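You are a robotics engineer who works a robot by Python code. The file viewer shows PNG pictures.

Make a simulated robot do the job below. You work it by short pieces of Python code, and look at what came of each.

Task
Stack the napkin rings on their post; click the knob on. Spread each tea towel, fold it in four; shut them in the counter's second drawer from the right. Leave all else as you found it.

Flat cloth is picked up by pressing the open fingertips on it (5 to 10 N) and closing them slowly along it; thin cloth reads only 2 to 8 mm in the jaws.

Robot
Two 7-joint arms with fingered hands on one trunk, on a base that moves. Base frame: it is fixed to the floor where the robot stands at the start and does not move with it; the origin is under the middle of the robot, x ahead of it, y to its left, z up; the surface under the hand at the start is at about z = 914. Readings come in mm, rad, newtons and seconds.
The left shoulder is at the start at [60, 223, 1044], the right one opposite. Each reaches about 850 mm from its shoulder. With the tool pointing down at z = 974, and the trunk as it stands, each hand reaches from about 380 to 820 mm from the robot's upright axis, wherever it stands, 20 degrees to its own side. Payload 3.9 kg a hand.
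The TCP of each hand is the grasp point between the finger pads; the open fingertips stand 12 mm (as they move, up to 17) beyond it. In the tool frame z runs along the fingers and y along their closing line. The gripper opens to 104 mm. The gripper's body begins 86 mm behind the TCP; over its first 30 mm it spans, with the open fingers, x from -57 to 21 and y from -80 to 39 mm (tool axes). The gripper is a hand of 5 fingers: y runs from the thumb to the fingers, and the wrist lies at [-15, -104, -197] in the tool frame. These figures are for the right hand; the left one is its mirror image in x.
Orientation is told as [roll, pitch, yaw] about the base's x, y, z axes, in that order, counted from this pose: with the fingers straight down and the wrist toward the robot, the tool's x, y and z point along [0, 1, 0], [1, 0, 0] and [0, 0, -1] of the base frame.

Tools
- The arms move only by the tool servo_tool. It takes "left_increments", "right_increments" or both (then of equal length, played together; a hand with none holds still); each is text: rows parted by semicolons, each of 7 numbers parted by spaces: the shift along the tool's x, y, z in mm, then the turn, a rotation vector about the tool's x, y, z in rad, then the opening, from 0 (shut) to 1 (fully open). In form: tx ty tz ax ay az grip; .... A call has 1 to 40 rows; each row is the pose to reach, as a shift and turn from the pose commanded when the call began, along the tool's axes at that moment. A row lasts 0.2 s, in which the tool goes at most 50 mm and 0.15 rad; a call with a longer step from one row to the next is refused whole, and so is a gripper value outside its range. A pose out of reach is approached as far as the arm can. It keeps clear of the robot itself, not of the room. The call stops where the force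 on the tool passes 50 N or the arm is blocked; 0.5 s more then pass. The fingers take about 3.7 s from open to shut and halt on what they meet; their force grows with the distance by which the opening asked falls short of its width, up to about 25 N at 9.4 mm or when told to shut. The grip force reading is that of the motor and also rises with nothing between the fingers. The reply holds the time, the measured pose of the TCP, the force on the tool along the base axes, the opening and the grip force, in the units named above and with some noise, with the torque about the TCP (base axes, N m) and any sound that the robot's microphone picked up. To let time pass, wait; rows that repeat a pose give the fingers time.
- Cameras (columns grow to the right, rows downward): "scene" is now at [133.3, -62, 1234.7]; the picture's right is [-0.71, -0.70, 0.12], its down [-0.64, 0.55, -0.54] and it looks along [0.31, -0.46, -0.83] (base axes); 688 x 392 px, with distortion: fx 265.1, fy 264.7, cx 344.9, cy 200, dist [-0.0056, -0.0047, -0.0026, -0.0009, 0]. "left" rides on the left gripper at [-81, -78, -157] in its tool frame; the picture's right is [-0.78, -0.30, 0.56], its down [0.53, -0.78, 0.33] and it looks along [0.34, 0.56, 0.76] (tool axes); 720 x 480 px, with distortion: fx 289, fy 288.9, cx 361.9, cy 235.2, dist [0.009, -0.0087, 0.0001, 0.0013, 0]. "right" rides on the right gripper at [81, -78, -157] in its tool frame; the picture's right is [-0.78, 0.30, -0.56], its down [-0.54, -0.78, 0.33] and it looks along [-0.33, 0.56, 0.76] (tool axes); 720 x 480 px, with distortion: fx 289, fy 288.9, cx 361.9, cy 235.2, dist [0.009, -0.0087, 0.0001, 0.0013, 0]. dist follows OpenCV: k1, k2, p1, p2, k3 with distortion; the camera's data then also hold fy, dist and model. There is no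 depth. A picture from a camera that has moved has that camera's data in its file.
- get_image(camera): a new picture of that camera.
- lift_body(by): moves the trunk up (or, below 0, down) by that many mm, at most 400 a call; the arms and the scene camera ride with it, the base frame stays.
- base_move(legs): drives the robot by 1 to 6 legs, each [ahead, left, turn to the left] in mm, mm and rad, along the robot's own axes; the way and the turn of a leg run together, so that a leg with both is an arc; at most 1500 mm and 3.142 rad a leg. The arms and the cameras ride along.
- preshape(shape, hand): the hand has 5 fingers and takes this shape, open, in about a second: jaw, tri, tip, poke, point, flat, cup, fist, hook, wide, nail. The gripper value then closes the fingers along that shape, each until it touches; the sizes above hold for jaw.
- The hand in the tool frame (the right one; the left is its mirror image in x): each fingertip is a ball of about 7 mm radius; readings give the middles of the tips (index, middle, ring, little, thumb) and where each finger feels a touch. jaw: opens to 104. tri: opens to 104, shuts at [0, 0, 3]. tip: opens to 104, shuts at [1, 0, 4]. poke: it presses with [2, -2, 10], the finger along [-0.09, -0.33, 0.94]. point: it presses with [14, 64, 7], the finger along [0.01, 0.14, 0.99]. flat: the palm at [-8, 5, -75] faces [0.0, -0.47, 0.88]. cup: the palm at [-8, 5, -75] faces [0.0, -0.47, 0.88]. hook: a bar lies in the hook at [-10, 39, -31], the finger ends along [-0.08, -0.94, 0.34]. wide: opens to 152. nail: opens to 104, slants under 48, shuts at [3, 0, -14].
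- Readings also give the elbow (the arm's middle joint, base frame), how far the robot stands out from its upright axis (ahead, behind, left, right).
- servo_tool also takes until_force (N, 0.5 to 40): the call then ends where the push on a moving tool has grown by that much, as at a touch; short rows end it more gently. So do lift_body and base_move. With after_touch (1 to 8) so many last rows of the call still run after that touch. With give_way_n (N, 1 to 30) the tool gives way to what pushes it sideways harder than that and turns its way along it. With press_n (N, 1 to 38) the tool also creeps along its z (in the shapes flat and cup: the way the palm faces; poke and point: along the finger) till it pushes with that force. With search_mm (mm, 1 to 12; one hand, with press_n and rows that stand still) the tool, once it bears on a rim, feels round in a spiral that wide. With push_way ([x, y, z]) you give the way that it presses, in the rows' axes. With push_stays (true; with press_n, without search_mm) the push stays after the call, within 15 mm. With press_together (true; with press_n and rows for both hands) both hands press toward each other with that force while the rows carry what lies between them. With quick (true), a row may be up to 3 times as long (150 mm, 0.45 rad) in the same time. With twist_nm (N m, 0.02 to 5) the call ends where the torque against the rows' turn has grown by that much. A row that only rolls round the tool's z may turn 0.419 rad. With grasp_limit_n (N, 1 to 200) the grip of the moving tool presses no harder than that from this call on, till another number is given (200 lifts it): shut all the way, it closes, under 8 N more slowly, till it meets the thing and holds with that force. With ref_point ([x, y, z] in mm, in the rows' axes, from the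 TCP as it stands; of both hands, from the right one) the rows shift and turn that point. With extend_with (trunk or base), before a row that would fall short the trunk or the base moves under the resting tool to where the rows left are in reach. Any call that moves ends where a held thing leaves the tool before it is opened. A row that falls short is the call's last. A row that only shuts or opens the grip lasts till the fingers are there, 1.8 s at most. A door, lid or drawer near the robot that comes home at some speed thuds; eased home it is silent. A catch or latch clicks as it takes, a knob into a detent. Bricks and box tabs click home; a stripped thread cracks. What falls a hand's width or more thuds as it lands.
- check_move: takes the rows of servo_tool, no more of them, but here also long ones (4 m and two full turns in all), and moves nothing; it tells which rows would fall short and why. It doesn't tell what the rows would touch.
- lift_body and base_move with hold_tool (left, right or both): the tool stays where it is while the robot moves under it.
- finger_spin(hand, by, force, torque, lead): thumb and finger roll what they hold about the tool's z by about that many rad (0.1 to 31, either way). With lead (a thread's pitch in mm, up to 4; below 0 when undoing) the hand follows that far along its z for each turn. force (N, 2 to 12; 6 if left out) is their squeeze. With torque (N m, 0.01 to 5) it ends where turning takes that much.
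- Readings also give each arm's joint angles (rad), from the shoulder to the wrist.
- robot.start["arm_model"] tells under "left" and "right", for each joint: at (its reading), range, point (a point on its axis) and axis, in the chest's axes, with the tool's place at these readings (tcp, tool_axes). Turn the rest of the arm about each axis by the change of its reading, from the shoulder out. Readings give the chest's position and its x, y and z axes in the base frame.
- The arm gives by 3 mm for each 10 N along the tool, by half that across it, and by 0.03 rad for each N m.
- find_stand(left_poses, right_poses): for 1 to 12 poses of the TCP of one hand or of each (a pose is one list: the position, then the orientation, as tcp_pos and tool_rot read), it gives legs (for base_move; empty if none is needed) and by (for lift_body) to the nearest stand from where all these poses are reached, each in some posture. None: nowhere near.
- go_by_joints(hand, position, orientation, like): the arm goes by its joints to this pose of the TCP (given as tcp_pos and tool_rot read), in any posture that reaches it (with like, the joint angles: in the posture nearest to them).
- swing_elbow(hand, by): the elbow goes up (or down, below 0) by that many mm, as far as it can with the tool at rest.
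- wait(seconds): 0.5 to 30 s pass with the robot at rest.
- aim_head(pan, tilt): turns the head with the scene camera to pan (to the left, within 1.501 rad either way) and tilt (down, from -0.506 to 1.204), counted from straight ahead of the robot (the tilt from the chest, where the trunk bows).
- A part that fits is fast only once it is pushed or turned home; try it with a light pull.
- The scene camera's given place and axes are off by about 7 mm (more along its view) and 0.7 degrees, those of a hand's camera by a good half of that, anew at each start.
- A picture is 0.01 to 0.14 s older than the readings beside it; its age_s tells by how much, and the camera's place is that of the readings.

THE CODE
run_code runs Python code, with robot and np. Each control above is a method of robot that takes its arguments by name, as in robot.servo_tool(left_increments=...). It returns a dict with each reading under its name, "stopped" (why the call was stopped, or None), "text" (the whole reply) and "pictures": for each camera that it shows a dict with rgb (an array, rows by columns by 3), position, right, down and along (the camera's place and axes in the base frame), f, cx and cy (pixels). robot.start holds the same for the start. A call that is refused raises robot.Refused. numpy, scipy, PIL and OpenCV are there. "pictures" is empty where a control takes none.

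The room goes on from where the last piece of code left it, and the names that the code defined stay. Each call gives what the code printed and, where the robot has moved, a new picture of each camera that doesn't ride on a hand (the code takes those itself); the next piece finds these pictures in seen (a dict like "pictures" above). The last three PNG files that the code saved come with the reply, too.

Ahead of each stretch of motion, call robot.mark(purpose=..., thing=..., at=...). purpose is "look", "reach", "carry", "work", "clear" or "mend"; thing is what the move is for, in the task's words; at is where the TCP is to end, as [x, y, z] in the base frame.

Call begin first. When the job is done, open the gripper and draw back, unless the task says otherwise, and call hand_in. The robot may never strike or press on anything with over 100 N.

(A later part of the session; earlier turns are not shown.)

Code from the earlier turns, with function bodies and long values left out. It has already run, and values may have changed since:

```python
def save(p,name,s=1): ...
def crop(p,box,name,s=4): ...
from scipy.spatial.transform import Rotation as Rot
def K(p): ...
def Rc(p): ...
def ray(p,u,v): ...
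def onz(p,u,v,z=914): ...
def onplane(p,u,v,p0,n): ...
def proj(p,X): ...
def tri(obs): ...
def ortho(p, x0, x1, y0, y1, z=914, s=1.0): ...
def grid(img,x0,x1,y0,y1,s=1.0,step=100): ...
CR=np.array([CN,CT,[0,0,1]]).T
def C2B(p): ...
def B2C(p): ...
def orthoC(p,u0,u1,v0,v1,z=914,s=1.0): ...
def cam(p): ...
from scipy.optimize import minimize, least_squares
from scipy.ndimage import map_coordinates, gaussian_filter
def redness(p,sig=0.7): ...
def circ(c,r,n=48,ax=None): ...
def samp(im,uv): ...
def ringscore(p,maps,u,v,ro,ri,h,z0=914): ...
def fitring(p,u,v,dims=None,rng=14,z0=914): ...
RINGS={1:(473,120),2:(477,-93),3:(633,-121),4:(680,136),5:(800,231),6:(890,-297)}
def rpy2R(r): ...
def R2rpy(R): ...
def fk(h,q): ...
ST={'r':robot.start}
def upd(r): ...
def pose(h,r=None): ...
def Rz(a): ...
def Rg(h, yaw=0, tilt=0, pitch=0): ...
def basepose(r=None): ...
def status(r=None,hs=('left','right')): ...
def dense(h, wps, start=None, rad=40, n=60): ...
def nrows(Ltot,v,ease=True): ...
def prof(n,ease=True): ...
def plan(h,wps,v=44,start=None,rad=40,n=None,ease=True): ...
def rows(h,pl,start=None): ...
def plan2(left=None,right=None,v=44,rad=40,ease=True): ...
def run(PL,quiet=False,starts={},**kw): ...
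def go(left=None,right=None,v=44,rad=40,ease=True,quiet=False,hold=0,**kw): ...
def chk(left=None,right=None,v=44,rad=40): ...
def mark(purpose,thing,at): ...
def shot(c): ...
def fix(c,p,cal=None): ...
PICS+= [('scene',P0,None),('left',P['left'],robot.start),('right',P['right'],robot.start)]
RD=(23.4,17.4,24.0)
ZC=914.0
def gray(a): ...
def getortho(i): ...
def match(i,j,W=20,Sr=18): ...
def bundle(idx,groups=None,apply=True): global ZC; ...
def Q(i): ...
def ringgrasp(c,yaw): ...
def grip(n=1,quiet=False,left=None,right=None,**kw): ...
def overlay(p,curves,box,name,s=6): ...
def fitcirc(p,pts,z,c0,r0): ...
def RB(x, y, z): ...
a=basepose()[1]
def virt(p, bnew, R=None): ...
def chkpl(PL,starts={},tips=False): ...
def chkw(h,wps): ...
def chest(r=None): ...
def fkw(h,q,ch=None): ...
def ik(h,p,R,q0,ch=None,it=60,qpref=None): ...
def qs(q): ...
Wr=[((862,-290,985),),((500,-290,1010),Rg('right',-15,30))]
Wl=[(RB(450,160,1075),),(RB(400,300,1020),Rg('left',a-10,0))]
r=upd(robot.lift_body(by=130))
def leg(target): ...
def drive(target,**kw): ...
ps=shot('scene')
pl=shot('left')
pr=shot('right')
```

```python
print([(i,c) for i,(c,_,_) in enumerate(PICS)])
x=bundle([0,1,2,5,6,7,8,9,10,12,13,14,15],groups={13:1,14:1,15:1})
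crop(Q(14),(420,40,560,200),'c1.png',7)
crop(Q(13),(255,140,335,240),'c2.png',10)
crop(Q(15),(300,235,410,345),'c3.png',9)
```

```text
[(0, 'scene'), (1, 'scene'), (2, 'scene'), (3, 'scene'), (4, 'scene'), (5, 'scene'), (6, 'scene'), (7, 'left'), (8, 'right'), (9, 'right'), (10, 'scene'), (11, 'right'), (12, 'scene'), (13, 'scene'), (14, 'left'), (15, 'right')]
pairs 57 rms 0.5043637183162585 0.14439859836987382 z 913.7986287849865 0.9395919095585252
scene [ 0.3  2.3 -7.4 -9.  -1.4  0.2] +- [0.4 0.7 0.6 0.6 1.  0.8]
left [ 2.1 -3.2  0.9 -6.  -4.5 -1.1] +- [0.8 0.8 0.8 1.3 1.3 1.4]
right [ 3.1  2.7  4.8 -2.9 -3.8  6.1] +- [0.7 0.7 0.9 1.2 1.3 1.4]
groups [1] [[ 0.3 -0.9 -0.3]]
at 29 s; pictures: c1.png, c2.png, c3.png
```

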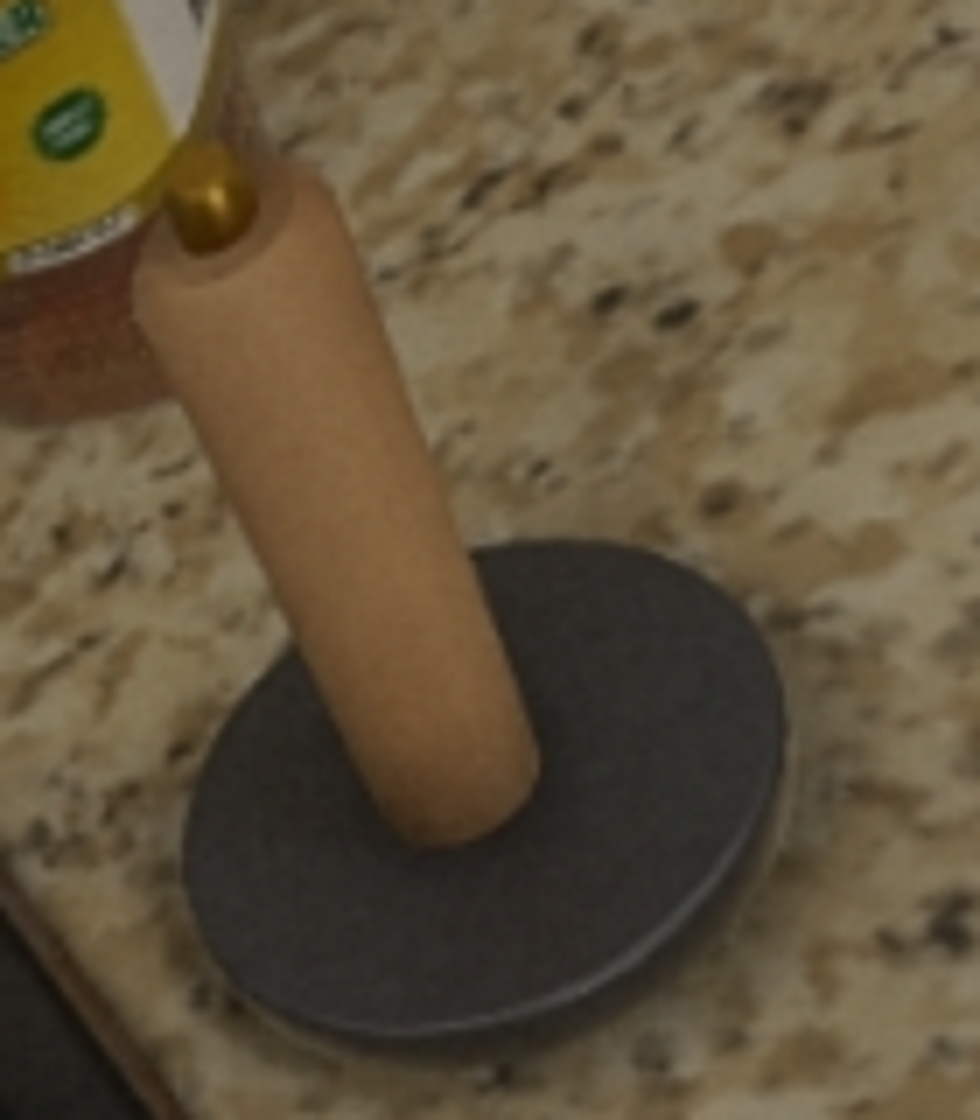

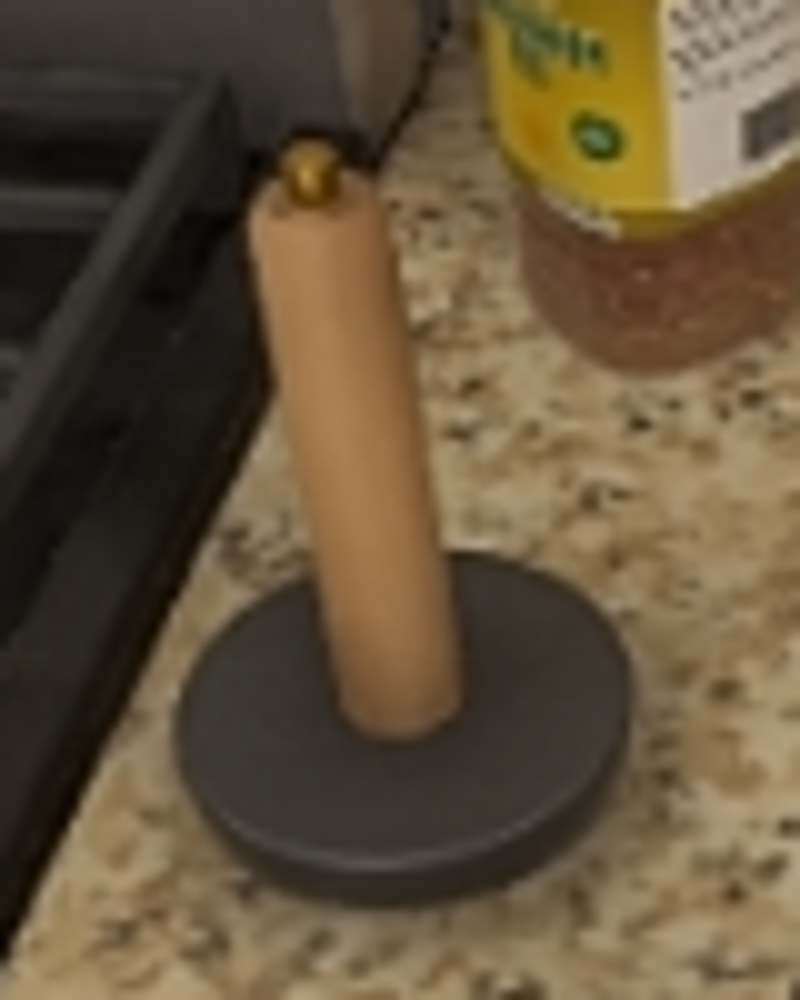

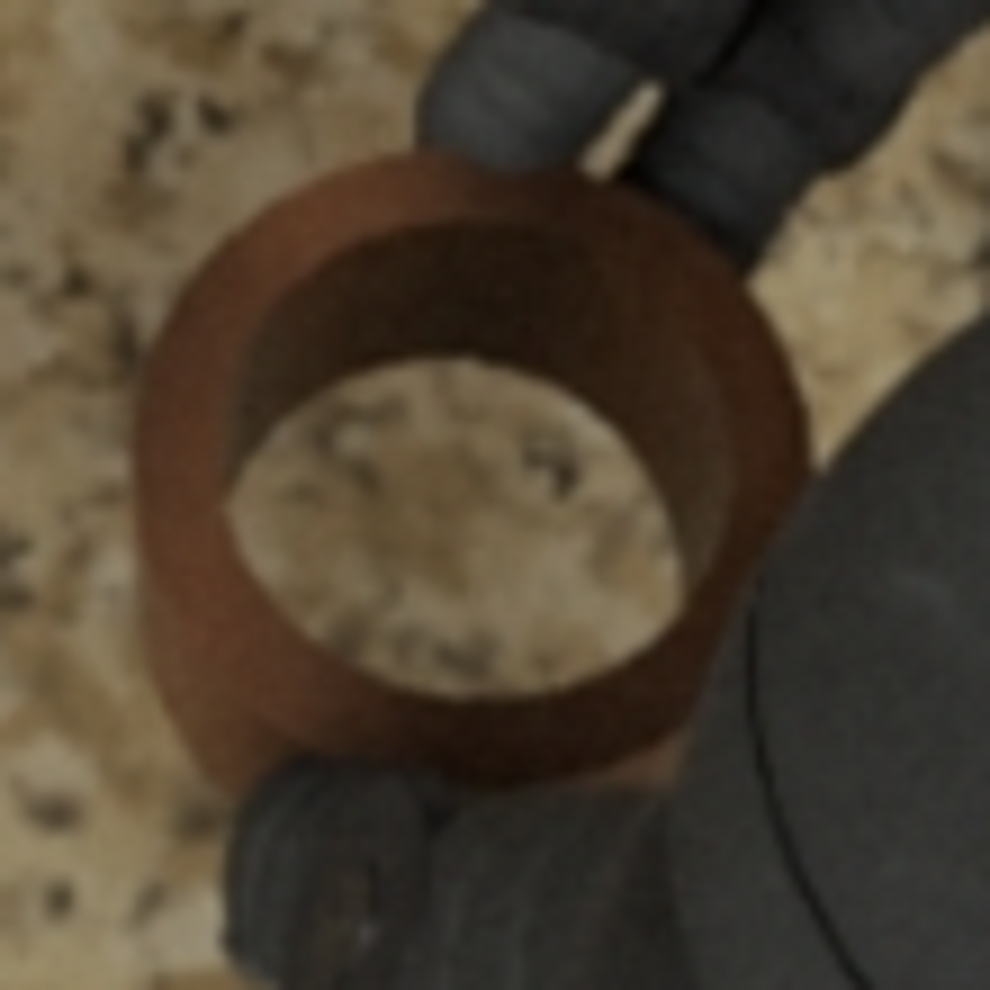

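```python
def cp(box,s,pts): return np.array([(box[0]+a/s-.5,box[1]+b/s-.5) for a,b in pts])
def dcurve(uvs,pts):
    A=uvs;B=np.roll(uvs,-1,0);D=B-A
    t=np.clip(((pts[:,None]-A)*D).sum(-1)/(D*D).sum(-1),0,1); E=pts[:,None]-(A+t[...,None]*D); d=np.linalg.norm(E,axis=-1); k=d.argmin(1); i=np.arange(len(pts))
    return d[i,k]*np.sign(D[k,0]*E[i,k,1]-D[k,1]*E[i,k,0])
qL,qS=Q(14),Q(13)
bL=cp((420,40),7,[(183,860),(215,745),(280,665),(480,547),(570,539),(690,570),(765,640),(783,720),(740,860),(620,968),(480,1022),(380,1032),(260,1000),(200,930)])
bS=cp((255,140),10,[(176,730),(220,635),(300,580),(470,551),(570,590),(632,685),(590,795),(480,858),(370,870),(250,838)])
fL=cp((420,40),7,[(385,820),(430,848),(490,835),(535,785)]); fS=cp((255,140),10,[(345,720),(395,741),(450,724)])
sideL=cp((420,40),7,[(150,345),(245,535),(345,745),(352,230),(440,480),(525,715)]); sideS=cp((255,140),10,[(250,235),(290,460),(332,680),(388,215),(425,440),(460,660)])
tL=cp((420,40),7,[(152,255),(180,286),(230,272),(280,228),(296,185)])
ballL=cp((420,40),7,[(208,193)])[0]; ballS=cp((255,140),10,[(311,168)])[0]
def axisdist(p,pts,c):
    out=[]
    for u,v in pts:
        o,d=ray(p,u,v); n=np.cross(d,[0,0,1]);n/=np.linalg.norm(n); out.append(abs((np.r_[c,0]-o)@n))
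    return np.array(out)
def f(x):
    c=x[:2]
    return np.r_[dcurve(proj(qL,circ([*c,x[2]],x[3],90)),bL),dcurve(proj(qS,circ([*c,x[2]],x[3],90)),bS),dcurve(proj(qL,circ([*c,x[2]],x[4],60)),fL),dcurve(proj(qS,circ([*c,x[2]],x[4],60)),fS),
      axisdist(qL,sideL,c)-x[4],axisdist(qS,sideS,c)-x[4],dcurve(proj(qL,circ([*c,x[5]],x[6],60)),tL),2*(proj(qL,[*c,x[7]])[0]-ballL),2*(proj(qS,[*c,x[7]])[0]-ballS)]
r=least_squares(f,[593,596,932,56,14,1090,10,1098]); print(r.x,np.abs(r.fun).max()); POST=r.x.copy()
print(tri([(qL,*ballL),(qS,*ballS)]))
# ring in hand
qR=Q(15); pT,RT=pose('right')
oT=cp((300,235),9,[(134,450),(175,305),(280,203),(400,153),(620,182),(745,275),(808,420),(500,792),(620,765)])
iT=cp((300,235),9,[(225,500),(270,600),(360,675),(470,700),(590,680),(680,610),(735,490),(250,335),(350,245),(470,218)])
iB=cp((300,235),9,[(250,460),(340,385),(450,358),(570,385),(650,470),(682,570)])
def ringpose(x): return Rot.from_rotvec([x[3],x[4],0]).as_matrix()
def f(x):
    A=ringpose(x); c=x[:3]
    return np.r_[dcurve(proj(qR,circ(c+A[:,2]*12,RD[0],90,A)),oT),dcurve(proj(qR,circ(c+A[:,2]*12,RD[1],90,A)),iT),dcurve(proj(qR,circ(c-A[:,2]*12,RD[1],90,A)),iB),(c[2]-pT[2]+8)/1.5]
r=least_squares(f,[*(pT-[0,0,8]),0,0]); print('ring centre - tcp',r.x[:3]-pT,'tilt deg',np.degrees(r.x[3:]),np.abs(r.fun).max(),'in tool',RT.T@(r.x[:3]-pT))
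A=ringpose(r.x);c=r.x[:3]
overlay(qR,[circ(c+A[:,2]*12,RD[0],90,A),circ(c+A[:,2]*12,RD[1],90,A),circ(c-A[:,2]*12,RD[1],90,A),circ(c-A[:,2]*12,RD[0],90,A)],np.array((300,235,410,345)),'c3.png',8)
```

```text
[ 591.9  590.8  932.1   57.1   15.4 1082.5   10.7 1088.5] 1.119803695779467
(array([ 592.5,  590.7, 1088.6]), [0.7, 0.7])
ring centre - tcp [-2.1  3.1 -6.3] tilt deg [ 0.6 -2.6] 1.1176349916449908 in tool [-1.4 -3.1  6.5]
at 29 s; pictures: c3.png
```

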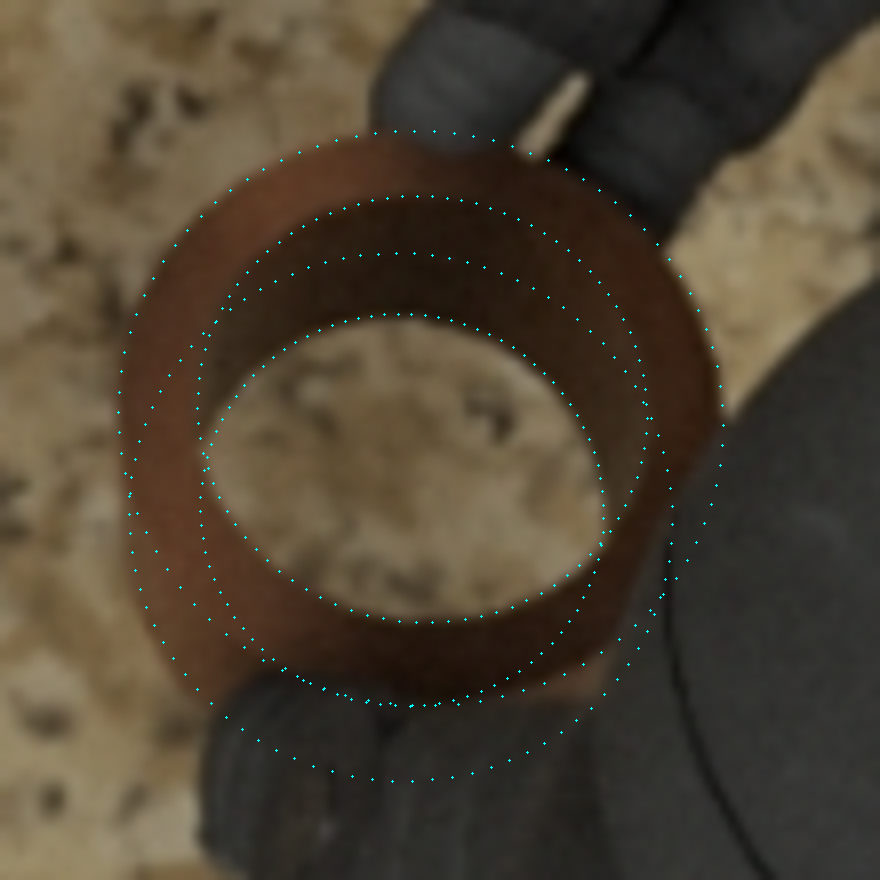

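```python
HOLD={'c':RT.T@(c-pT),'ax':RT.T@A[:,2]}
def align(R,ax):
    w=R@ax; v=np.cross(w,[0,0,1]); s=np.linalg.norm(v)
    return R if s<1e-6 else Rot.from_rotvec(v/s*np.arcsin(s)).as_matrix()@R
def tcpfor(cz,R,c=None): 
    c=POST[:2] if c is None else c
    return np.array([c[0],c[1],cz])-R@HOLD['c']
RP=align(Rg('right',5,30),HOLD['ax'])
mark('carry','napkin ring',tcpfor(944,RP))
go(right=[(tcpfor(1135,RP)+[-5,-50,0],RP),(tcpfor(1112,RP),RP)],rad=30)
def lg(p): return gaussian_filter(np.log(p['rgb'].astype(float)+8),(.6,.6,0))
def edge(L,uv,N,d=1.0):
    g=np.stack([samp(L[...,k],uv+d*N)-samp(L[...,k],uv-d*N) for k in range(3)],1)
    return np.minimum(np.sqrt(g.mean(1)**2+(3*(g[:,0]-g[:,1]))**2),.6)
def nrm(uv):
    T=np.gradient(uv,axis=0); N=np.stack([T[:,1],-T[:,0]],1); return N/np.linalg.norm(N,axis=1)[:,None]
def showring(p,c,A,name,s=7,m=60,extra=[]):
    uv=proj(p,c)[0].astype(int); b=np.array([uv[0]-m,uv[1]-m,uv[0]+m,uv[1]+m])
    overlay(p,[circ(c+A[:,2]*12,RD[0],90,A),circ(c+A[:,2]*12,RD[1],90,A),circ(c-A[:,2]*12,RD[1],90,A),circ(c-A[:,2]*12,RD[0],90,A)]+extra,b,name,s)
def postcurves(P=None):
    P=POST if P is None else P
    return [circ([*P[:2],P[2]],P[3],120),circ([*P[:2],P[5]],P[6],30),circ([*P[:2],P[7]],.1,3)]
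pT,RT=pose('right'); c=pT+RT@HOLD['c']; print(c,RT@HOLD['ax']*100)
for nm,s_,m in(('right',7,60),('left',9,50),('scene',12,35)):
    p=shot(nm); showring(p,c,np.eye(3),nm+'.png',s_,m,postcurves())
```

```text
t 33.5 stopped: None base [ 43.7 388. ] 7.2352677272940005 chest [  25.6  391.8 1184.8]
  right [ 595.4  589.8 1118.1] rpy [28.4  2.2  5.1] F [-0.1 -0.6 -0.7] w 38.6 gf 12.0 elbow [ 412.5  230.2 1133. ] q 1.41 0.00 -0.91 1.33 0.76 -1.48 1.26
   > right_touch: [[6.8, 20.9, 3.2], [-7.5, 20.7, 4.4], -, -, [1.2, -25.7, 4.0]]
   > right joints allow a turn about the tool's z of: [1.047, -1.92]
[ 591.8  591.4 1111.8] [ -0.3   0.1 100. ]
at 34 s; pictures: scene, right.png, left.png, scene.png
```

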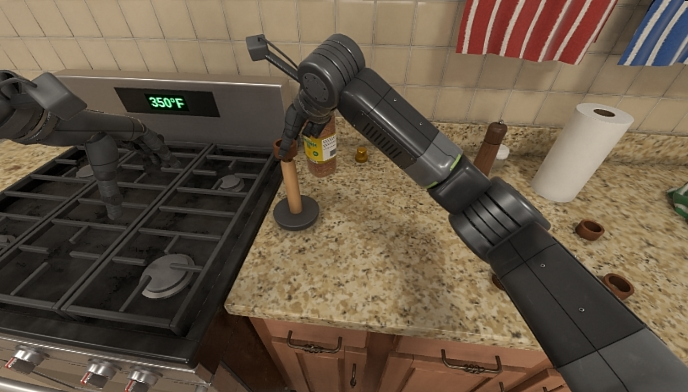

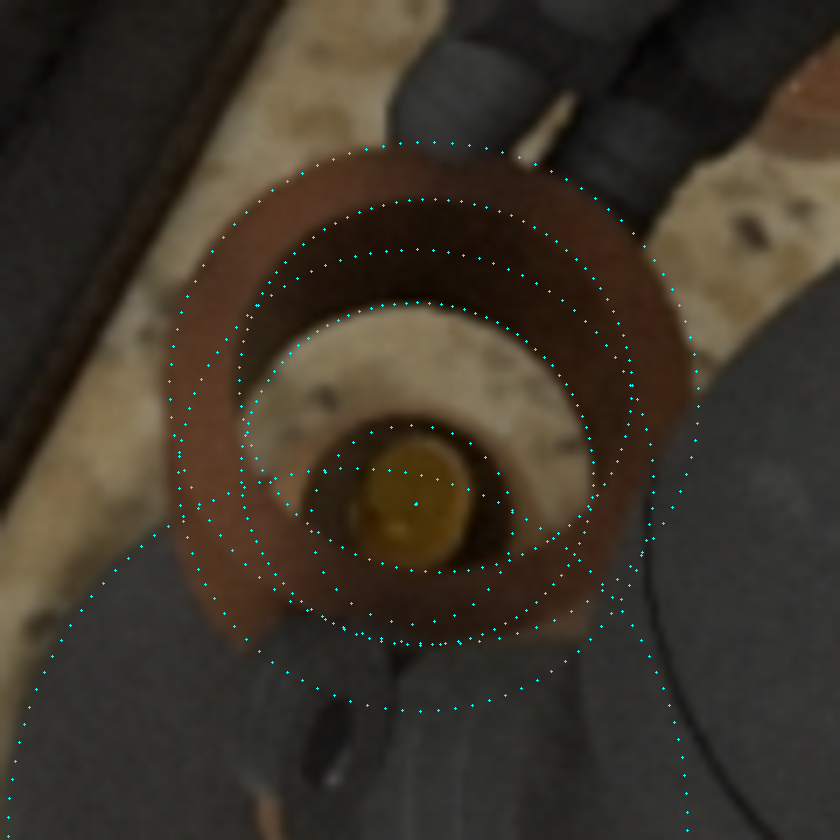

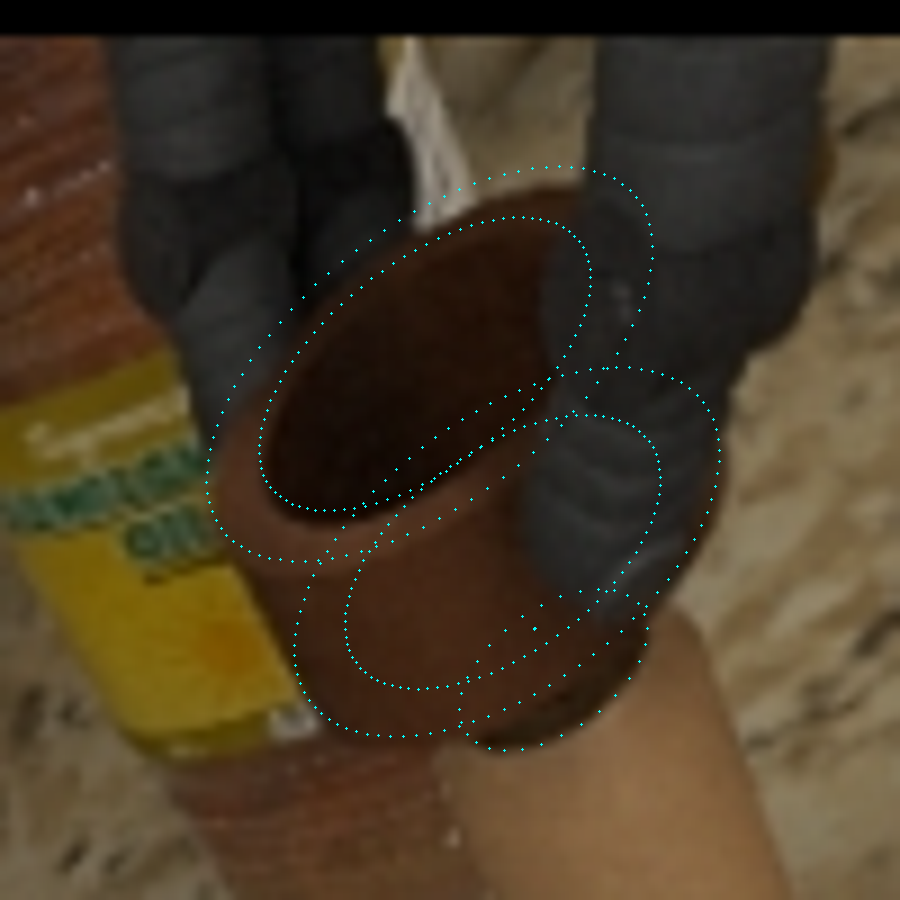

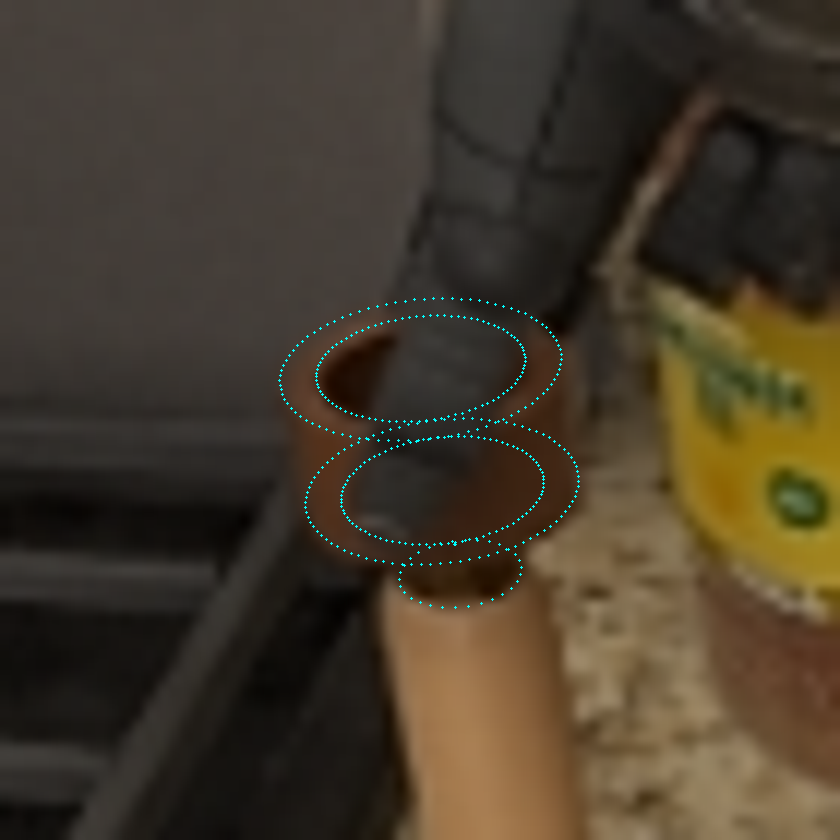

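```python
HOLD['c']=HOLD['c']+RT.T@[-.5,0,-1.5]
POST[0]+=.4
def lower(k,RP,thr=5):
    zc=POST[2]+12+24*k
    r=go(right=[(tcpfor(zc-1.5,RP),RP)],v=10,ease=False,until_force=thr)
    p,R=pose('right'); print('ring centre',p+R@HOLD['c'],'wanted z',zc); return r
lower(0,RP)
p=shot('left'); pT,RT=pose('right'); showring(p,pT+RT@HOLD['c'],np.eye(3),'left.png',7,60,postcurves())
```

```text
t 41.3 stopped: stopped in row 17 (right hand): the force on the tool changed by as much as was asked; the commanded pose now lies on the row's line, as far along as the tool got base [ 43.7 388. ] 7.2352677272940005 chest [  25.1  391.7 1184.5]
  right [596.8 589.6 953.9] rpy [28.6  2.   5.1] F [-0.8 -0.4  1.7] w 39.4 gf 12.3 elbow [ 387.  207. 1041.] q 1.12 0.07 -1.05 1.37 0.59 -1.22 1.30
   > right_touch: [[7.3, 20.4, 2.3], [-8.1, 19.4, 4.1], -, -, [0.1, -26.9, 2.3]]
   > right joints allow a turn about the tool's z of: [1.222, -1.92]
   > stopped in row 17 (right hand): the force on the tool changed by as much as was asked; the commanded pose now lies on the row's line, as far along as the tool got
ring centre [592.8 591.2 946.1] wanted z 944.1413929777169
at 41 s; pictures: scene, left.png
```

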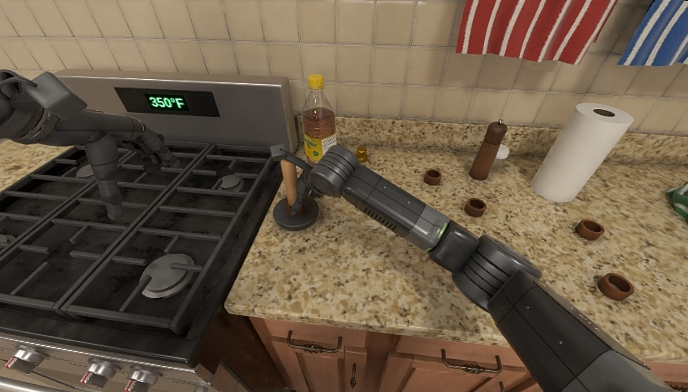

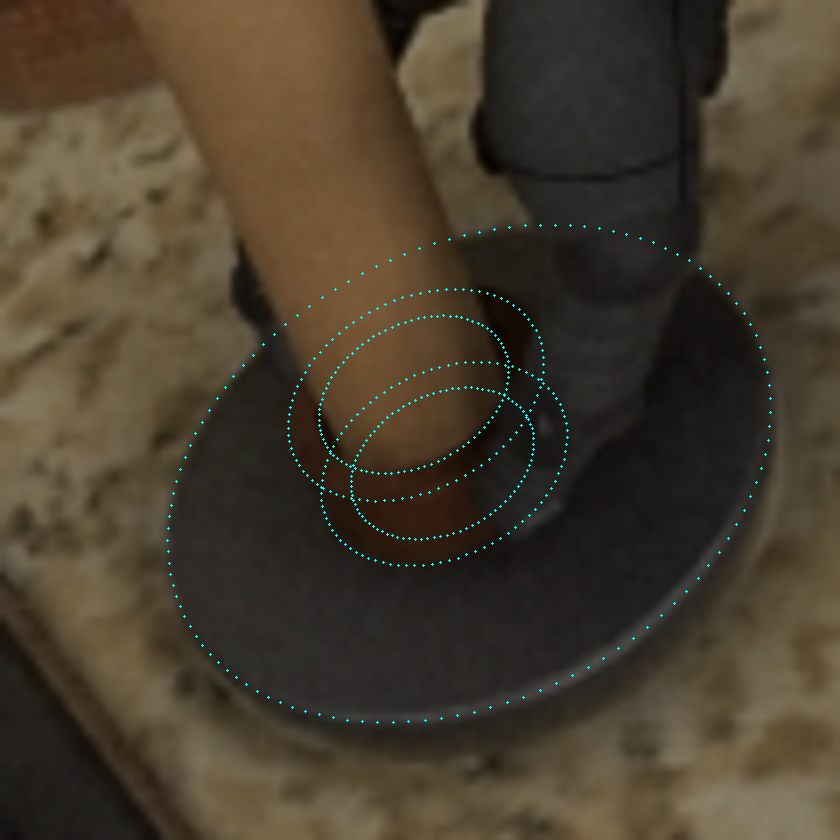

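```python
for k_ in range(1,6):
    xs=[fitring(Q(i),*RINGS[k_],RD,rng=4,z0=ZC)[0] for i in (13,12)]
    print(k_,RINGS[k_],xs); RINGS[k_]=np.mean(xs,0)
def release_and_fetch(k,yaw,via=None):
    p,R=pose('right'); xh=Rz(5)@[0,-1,0]
    mark('clear','napkin ring',p+xh*60+[0,0,15])
    grip(right=.63,quiet=True)
    g=ringgrasp(RINGS[k],yaw); Rk=Rg('right',yaw,30)
    mark('reach','napkin ring',g)
    z=max(p[2]+10,990)
    W=[(p+xh*60+[0,0,8],R,.64),(np.r_[(p+xh*130)[:2],z],R,.66)]+(via or [])+[(g+[0,0,65],Rk,.66),(g,Rk,.62)]
    PL=plan2(right=W,v=40,rad=45); 
    # slow last approach
    pl=PL['right']; pl=pl[:-1]+[(pl[-2][0]*.3+pl[-1][0]*.7,pl[-1][1],pl[-1][2]),pl[-1]]
    t=chkpl({'right':pl}); assert 'every row' in t,t
    run({'right':pl})
    print('error',pose('right')[0]-g)
    return g,Rk
g,Rk=release_and_fetch(1,-35)
if np.linalg.norm(pose('right')[0]-g)<4:
    grip(right=0,grasp_limit_n=12)
p=shot('right'); pT,RT=pose('right'); showring(p,pT+RT@HOLD['c'],np.eye(3),'right.png',7,60)
```

```text
1 [461.  119.7] [array([461.3, 120.3]), array([461.5, 120.3])]
2 [466.4 -89.4] [array([467. , -89.2]), array([467. , -89.2])]
3 [ 621.1 -118. ] [array([ 621.3, -117.5]), array([ 622.2, -117.9])]
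4 [665.3 136.3] [array([666.8, 137.6]), array([667.4, 137.1])]
5 [781.7 231.1] [array([782.7, 232.9]), array([782.7, 231.8])]
t 47.0 stopped: None base [ 43.7 388. ] 7.2352677272940005 chest [  24.   389.2 1184.5]
  right [457.7 118.7 933.6] rpy [ 30.1  -0.2 -35.1] F [-0.3 -1.  -0.5] w 64.4 gf 0.0 elbow [ 147.9 -150.  1195. ] q 0.34 1.63 -0.73 2.47 0.41 -1.00 2.22
   > right joints allow a turn about the tool's z of: [1.396, -0.873]
error [-3.2 -0.8  0.3]
t 49.7 stopped: None base [ 43.7 388. ] 7.2352677272940005 chest [  23.8  389.2 1184.5]
  right [459.6 119.8 933.2] rpy [ 30.1  -0.1 -35.1] F [-0.8 -1.3  0.2] w 38.8 gf 11.7 elbow [ 148.9 -149.7 1191. ] q 0.34 1.62 -0.73 2.46 0.41 -1.01 2.21
   > right_touch: [[8.3, 21.9, 4.3], [-6.7, 21.1, 5.8], -, -, [0.6, -24.0, 2.7]]
   > right joints allow a turn about the tool's z of: [1.396, -0.873]
at 50 s; pictures: scene, right.png
```

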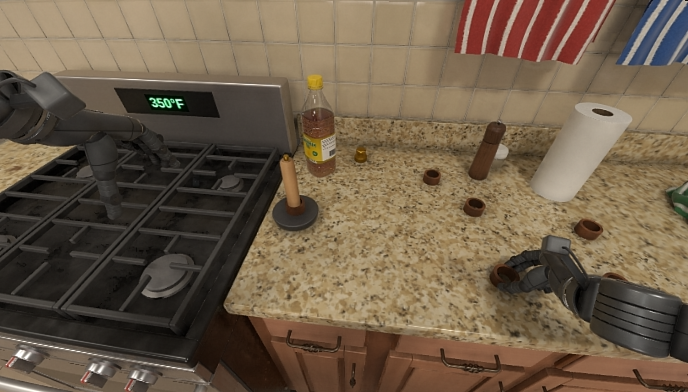

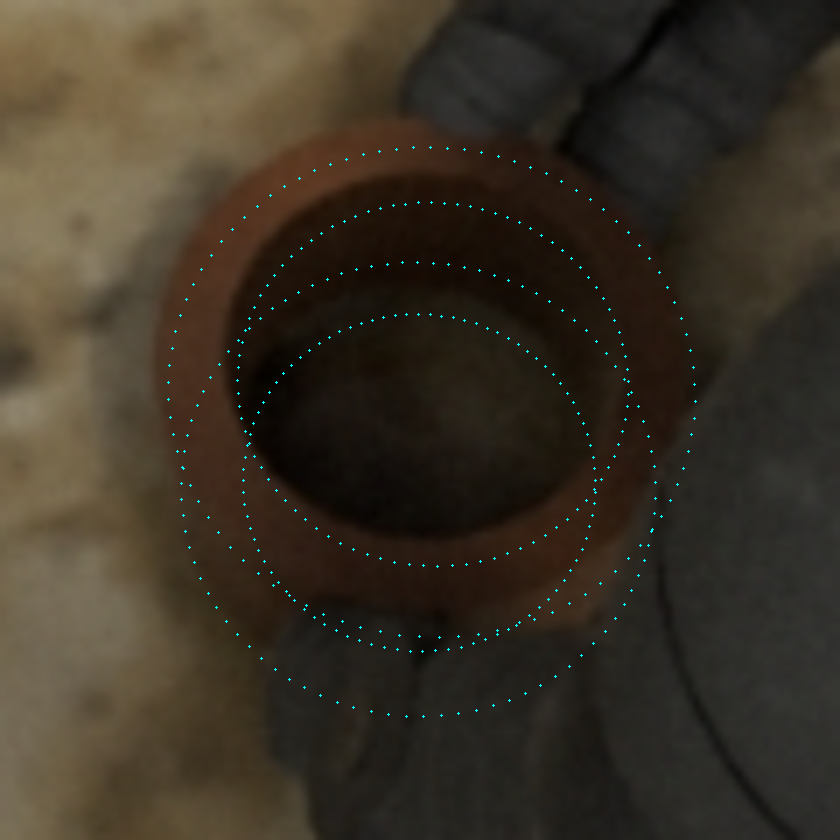

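```python
def arc(c,r,A,a0,a1,n,yaw):
    t=np.radians(np.linspace(a0,a1,n)+yaw); return c+r*np.stack([np.cos(t),np.sin(t),0*t],1)@A.T
def fithold(yaw=5,show=True):
    pr=shot('right'); pl=shot('left'); Lr,Ll=lg(pr),lg(pl)
    pT,RT=pose('right'); c0=pT+RT@HOLD['c']; w=RT@HOLD['ax']
    def curves(x):
        A=Rot.from_rotvec([x[3]/50,x[4]/50,0]).as_matrix(); c=x[:3]; T=c+A[:,2]*12; B=c-A[:,2]*12
        return c,A,[(pr,Lr,arc(T,RD[1],A,105,255,30,yaw),1),(pr,Lr,arc(T,RD[1],A,-30,90,20,yaw),.7),(pr,Lr,arc(B,RD[1],A,-65,55,30,yaw),1),(pr,Lr,arc(T,RD[0],A,15,100,20,yaw),1),(pr,Lr,arc(T,RD[0],A,-80,-45,8,yaw),.3),
                    (pl,Ll,arc(T,RD[1],A,60,150,20,yaw),.6),(pl,Ll,arc(B,RD[0],A,70,130,14,yaw),.4),(pl,Ll,arc(T,RD[0],A,-100,-50,10,yaw),.3)]
    def sc(x,d=1.):
        s=0
        for p,L,X,wt in curves(x)[2]:
            uv=proj(p,X); s+=wt*edge(L,uv,nrm(uv),d).mean()
        return -s+.002*(x[2]-c0[2])**2+.002*(x[3]**2+x[4]**2)
    best=None
    for a_ in(-2.5,0,2.5):
        for b_ in(-2,0,2):
            x0=np.r_[c0+[a_,b_,0],0,0]
            for d in(2.,1.):
                r=minimize(sc,x0,args=(d,),method='Nelder-Mead',options=dict(initial_simplex=np.vstack([x0,x0+np.eye(5)*d*.7]),xatol=.05,fatol=1e-4,maxfev=400)); x0=r.x
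            if best is None or r.fun<best.fun: best=r
    c,A,_=curves(best.x)
    print('ring',c,'shift',c-c0,'axis deg',np.degrees(A[:2,2]),'score',round(-best.fun,2),'off post',c[:2]-POST[:2])
    if show:
        showring(pr,c,A,'right.png',6,55,postcurves()); showring(pl,c,A,'left.png',6,55,postcurves())
    return dict(c=RT.T@(c-pT),ax=RT.T@A[:,2])
def carry_ring():
    p,R=pose('right'); RP=align(Rg('right',5,30),HOLD['ax']); T=tcpfor(1113,RP)
    mark('carry','napkin ring',T)
    W=[(p+[0,0,55],R),(T+[-12,-75,15],RP),(T+[0,0,12],RP),(T,RP)]
    t=chkpl(plan2(right=W,rad=60)); assert 'every row' in t,t
    go(right=W,rad=60); return RP
import time; t0=time.time()
RP=carry_ring(); H=fithold(); print(time.time()-t0)
```

```text
t 53.9 stopped: None base [ 43.7 388. ] 7.2352677272940005 chest [  25.7  391.8 1184.6]
  right [ 598.   588.8 1120.2] rpy [28.3  2.2  4.8] F [-0.4 -0.7 -0.7] w 38.4 gf 12.1 elbow [ 413.6  226.4 1140. ] q 1.43 0.02 -0.94 1.32 0.80 -1.46 1.28
   > right_touch: [[8.9, 21.8, 3.6], [-6.7, 20.5, 5.4], -, -, [0.1, -23.8, 3.1]]
   > right joints allow a turn about the tool's z of: [1.047, -1.92]
ring [ 595.9  593.  1112.9] shift [1.9 2.6 0.4] axis deg [-0.7  0.8] score 2.73 off post [3.6 2.1]
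12.39742636680603
at 54 s; pictures: scene, right.png, left.png
```

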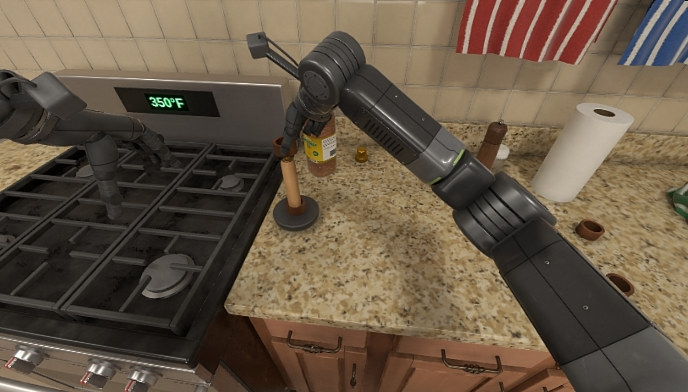

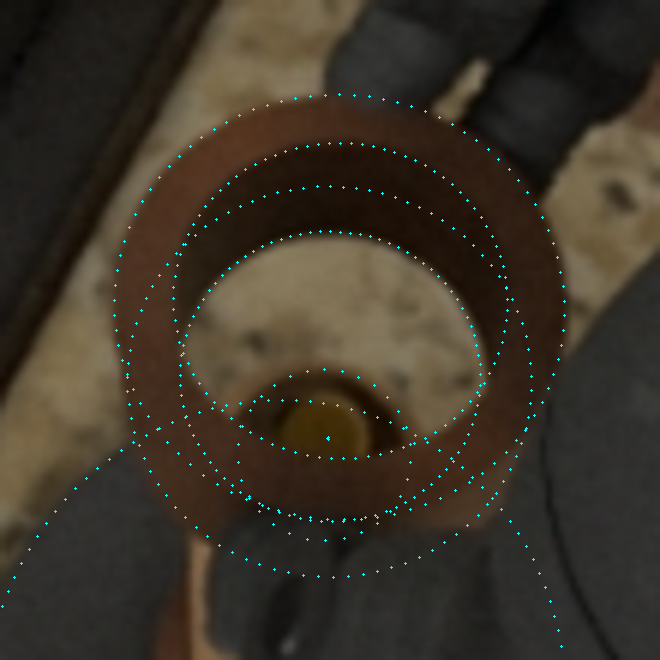

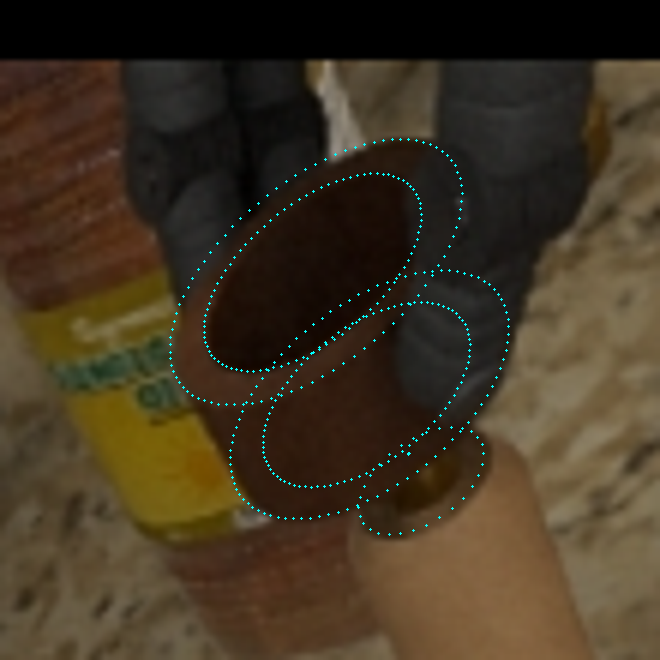

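```python
MOUNT={}
for h,i in(('left',7),('right',8)):
    q=cam(PICS[i][1]); p_,R_=pose(h,robot.start); MOUNT[h]=(R_.T@(q['position']-p_),R_.T@Rc(q))
print(MOUNT)
def pose_from_pic(h,raw):
    q=cam(raw); R=Rc(q)@MOUNT[h][1].T; U,_,Vt=np.linalg.svd(R); R=U@Vt; return q['position']-R@MOUNT[h][0],R
def fresh(h,n=3):
    ps=[pose_from_pic(h,robot.get_image(camera=h)['pictures'][h]) for _ in range(n)]
    p=np.mean([x[0] for x in ps],0); R=Rot.from_matrix([x[1] for x in ps]).mean().as_matrix()
    r=dict(ST['r']); r[h+'_tcp_pos']=C2B(p); r[h+'_tool_rot']=R2rpy(CR@R); ST['r']=r
    return p,R
pT,RT=pose('right'); cw=pT+RT@H['c']; aw=RT@H['ax']
print(pT,pose_from_pic('right',PICS[-2][1])[0]); pT,RT=fresh('right'); print(pT)
HOLD=dict(c=RT.T@(cw-pT),ax=RT.T@aw)
def lower(k,thr=5):
    RP=align(pose('right')[1],HOLD['ax']); zc=POST[2]+12+24*k
    mark('carry','napkin ring',tcpfor(zc,RP))
    r=go(right=[(tcpfor(1103,RP),RP),(tcpfor(zc-1.5,RP),RP)],v=9,rad=3,ease=False,until_force=thr)
    p,R=pose('right'); c=p+R@HOLD['c']; print('ring centre',c,'wanted z',zc); return abs(c[2]-zc)<5
ok=lower(1)
p=shot('left'); pT,RT=pose('right'); showring(p,pT+RT@HOLD['c'],np.eye(3),'left.png',6,70,postcurves())
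```

```text
{'left': (array([ -81.1,  -77.9, -156.4]), array([[-0.8,  0.5,  0.3],
       [-0.3, -0.8,  0.6],
       [ 0.6,  0.3,  0.8]])), 'right': (array([  81.2,  -78.6, -156.7]), array([[-0.8, -0.5, -0.3],
       [ 0.3, -0.8,  0.6],
       [-0.6,  0.3,  0.8]]))}
[ 598.   588.8 1120.2] [ 598.1  588.6 1120.1]
[ 598.1  588.6 1120.1]
t 60.4 stopped: None base [ 43.7 388. ] 7.2352677272940005 chest [  24.8  391.4 1184.5]
  right [593.8 587.1 977.3] rpy [29.5  2.6  4.9] F [-0.7 -0.6  4. ] w 38.4 gf 12.1 elbow [ 392.6  202.4 1053. ] q 1.16 0.09 -1.05 1.40 0.64 -1.25 1.32
   > right_touch: [[8.9, 22.4, 3.6], [-6.2, 20.6, 4.8], -, -, [0.6, -24.5, 2.0]]
   > right joints allow a turn about the tool's z of: [1.396, -1.92]
ring centre [591.5 591.6 970.1] wanted z 968.1413929777169
at 60 s; pictures: scene, left.png
```

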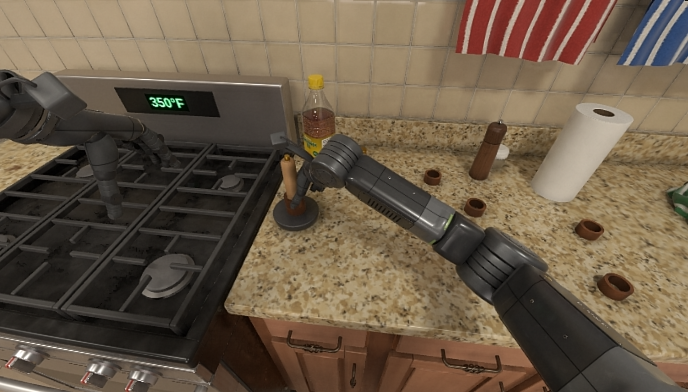

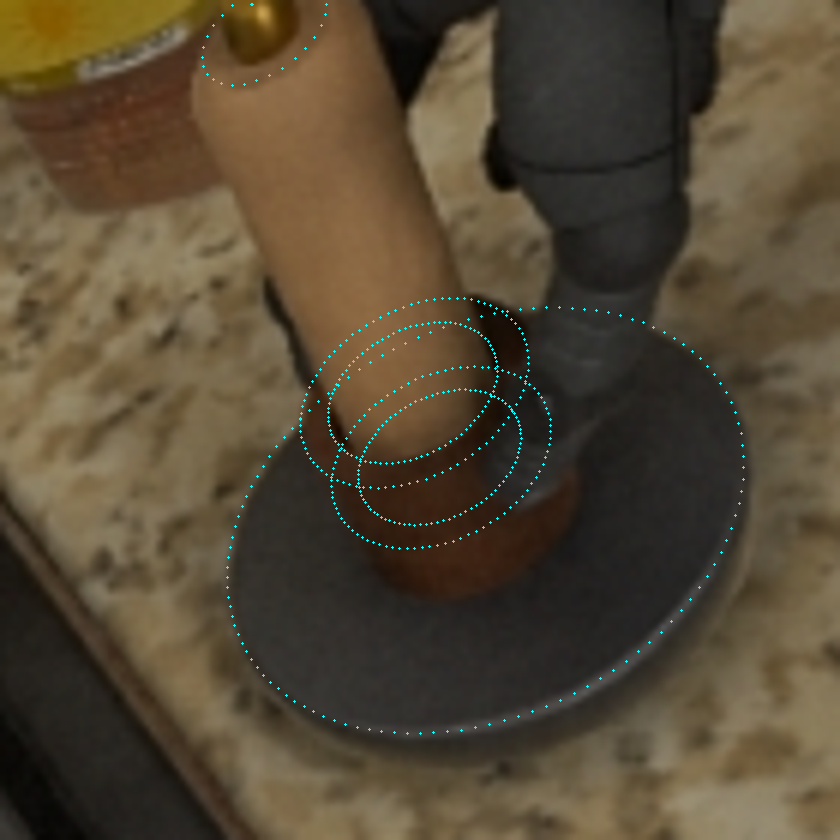

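```python
def fetch(k,yaw,via=None):
    g,Rk=release_and_fetch(k,yaw,via)
    assert np.linalg.norm(pose('right')[0]-g)<5
    r=grip(right=0,grasp_limit_n=12); assert 34<r['right_gripper_width']<46
    carry_ring(); fresh('right'); return fithold()
H=fetch(2,-55)
```

```text
t 68.2 stopped: None base [ 43.7 388. ] 7.2352677272940005 chest [  24.   388.7 1183.5]
  right [465.5 -89.3 932. ] rpy [ 29.7   0.  -54.9] F [-0.1 -1.3 -0.7] w 65.0 gf 0.0 elbow [  76.  -143.3 1266. ] q 0.70 1.94 -1.23 2.14 0.49 -0.61 2.31
   > right joints allow a turn about the tool's z of: [1.92, -6.283]
error [-0.6  0.4 -1.3]
t 70.0 stopped: None base [ 43.7 388. ] 7.2352677272940005 chest [  23.9  388.7 1183.5]
  right [465.3 -89.4 932.1] rpy [ 29.7  -0.1 -55. ] F [-0.1 -1.3 -0.5] w 41.0 gf 12.0 elbow [  76.  -143.3 1266. ] q 0.70 1.94 -1.23 2.14 0.49 -0.61 2.31
   > right_touch: [[8.6, 21.2, 2.8], [-7.1, 20.8, 4.2], -, -, [1.1, -25.2, 3.1]]
   > right joints allow a turn about the tool's z of: [1.92, -6.283]
t 75.3 stopped: None base [ 43.7 388. ] 7.2352677272940005 chest [  25.8  391.8 1183.5]
  right [ 595.3  585.3 1122. ] rpy [29.2  3.   5.1] F [-0.5 -0.6 -0.6] w 39.8 gf 12.0 elbow [ 413.9  225.4 1135. ] q 1.42 0.02 -0.91 1.34 0.80 -1.48 1.27
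   > right_touch: [[8.2, 21.2, 3.6], [-7.0, 20.2, 4.1], -, -, [1.0, -24.7, 2.7]]
   > right joints allow a turn about the tool's z of: [1.222, -1.92]
ring [ 593.   587.  1116.1] shift [ 0.1 -2.7  1.2] axis deg [0.2 0.3] score 2.66 off post [ 0.7 -3.9]
at 75 s; pictures: scene, right.png, left.png
```

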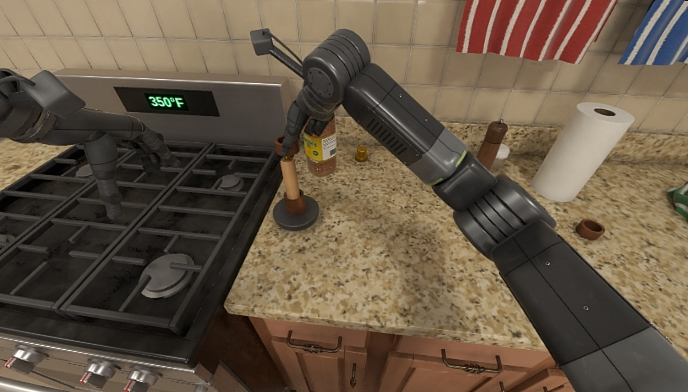

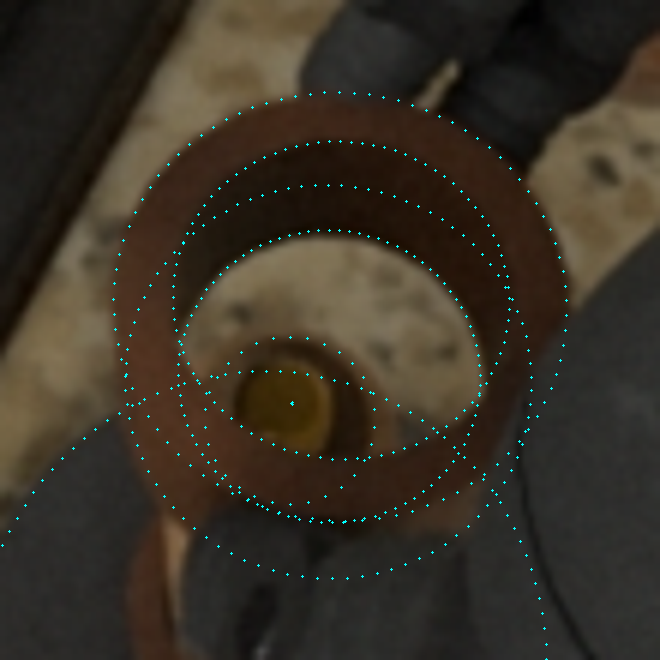

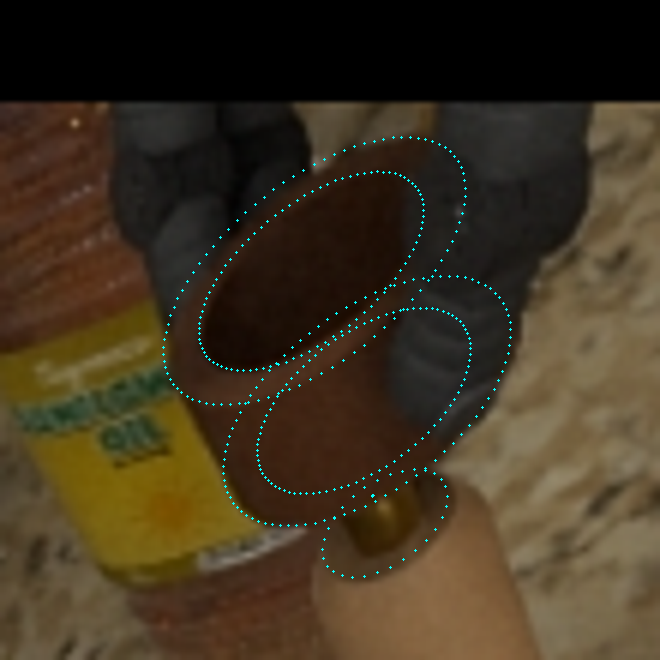

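```python
HOLD=H
assert lower(2)
H=fetch(3,-60)
```

```text
t 81.2 stopped: stopped in row 15 (right hand): the force on the tool changed by as much as was asked; the commanded pose now lies on the row's line, as far along as the tool got base [ 43.7 388. ] 7.2352677272940005 chest [  25.3  391.7 1184.5]
  right [ 593.9  589.6 1000.8] rpy [29.7  2.7  5.1] F [-0.3 -0.8  1.4] w 39.8 gf 12.3 elbow [ 396.3  207.6 1062. ] q 1.19 0.07 -1.01 1.40 0.66 -1.30 1.31
   > right_touch: [[8.6, 21.2, 4.0], [-8.0, 21.2, 4.1], -, -, [0.3, -24.9, 2.7]]
   > right joints allow a turn about the tool's z of: [1.222, -1.92]
   > stopped in row 15 (right hand): the force on the tool changed by as much as was asked; the commanded pose now lies on the row's line, as far along as the tool got
ring centre [591.6 591.4 994.8] wanted z 992.1413929777169
t 88.6 stopped: None base [ 43.7 388. ] 7.2352677272940005 chest [  24.6  388.7 1184.5]
  right [ 620.9 -117.7  933.7] rpy [ 30.    0.2 -60. ] F [-0.1 -1.4 -0.3] w 65.0 gf 0.1 elbow [ 176.4 -140.5 1135. ] q 0.48 1.41 -0.57 1.61 0.78 -0.91 1.75
   > right joints allow a turn about the tool's z of: [2.094, -0.698]
error [-0.   0.5  0.4]
t 90.4 stopped: None base [ 43.7 388. ] 7.2352677272940005 chest [  24.6  388.7 1184.5]
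  right [ 621.  -117.7  933.9] rpy [ 30.    0.1 -59.9] F [-0.4 -1.2 -0.6] w 39.8 gf 11.6 elbow [ 176.4 -140.5 1135. ] q 0.48 1.41 -0.57 1.61 0.78 -0.91 1.75
   > right_touch: [[6.6, 21.1, 2.5], [-7.6, 22.6, 3.4], -, -, [-0.6, -25.1, 1.8]]
   > right joints allow a turn about the tool's z of: [2.094, -0.698]
t 95.6 stopped: None base [ 43.7 388. ] 7.2352677272940005 chest [  25.6  391.8 1184.6]
  right [ 595.5  589.4 1117.5] rpy [29.2  2.9  5. ] F [-0.2 -0.5 -0.6] w 39.4 gf 12.4 elbow [ 413.9  225.4 1136. ] q 1.42 0.02 -0.93 1.33 0.80 -1.46 1.28
   > right_touch: [[6.5, 21.9, 2.7], [-8.6, 21.3, 3.7], -, -, [-0.6, -25.4, 2.0]]
   > right joints allow a turn about the tool's z of: [1.047, -1.92]
ring [ 593.4  589.4 1110. ] shift [ 0.  -1.5 -1.5] axis deg [1.3 0. ] score 2.65 off post [ 1.1 -1.4]
at 96 s; pictures: scene, right.png, left.png
```

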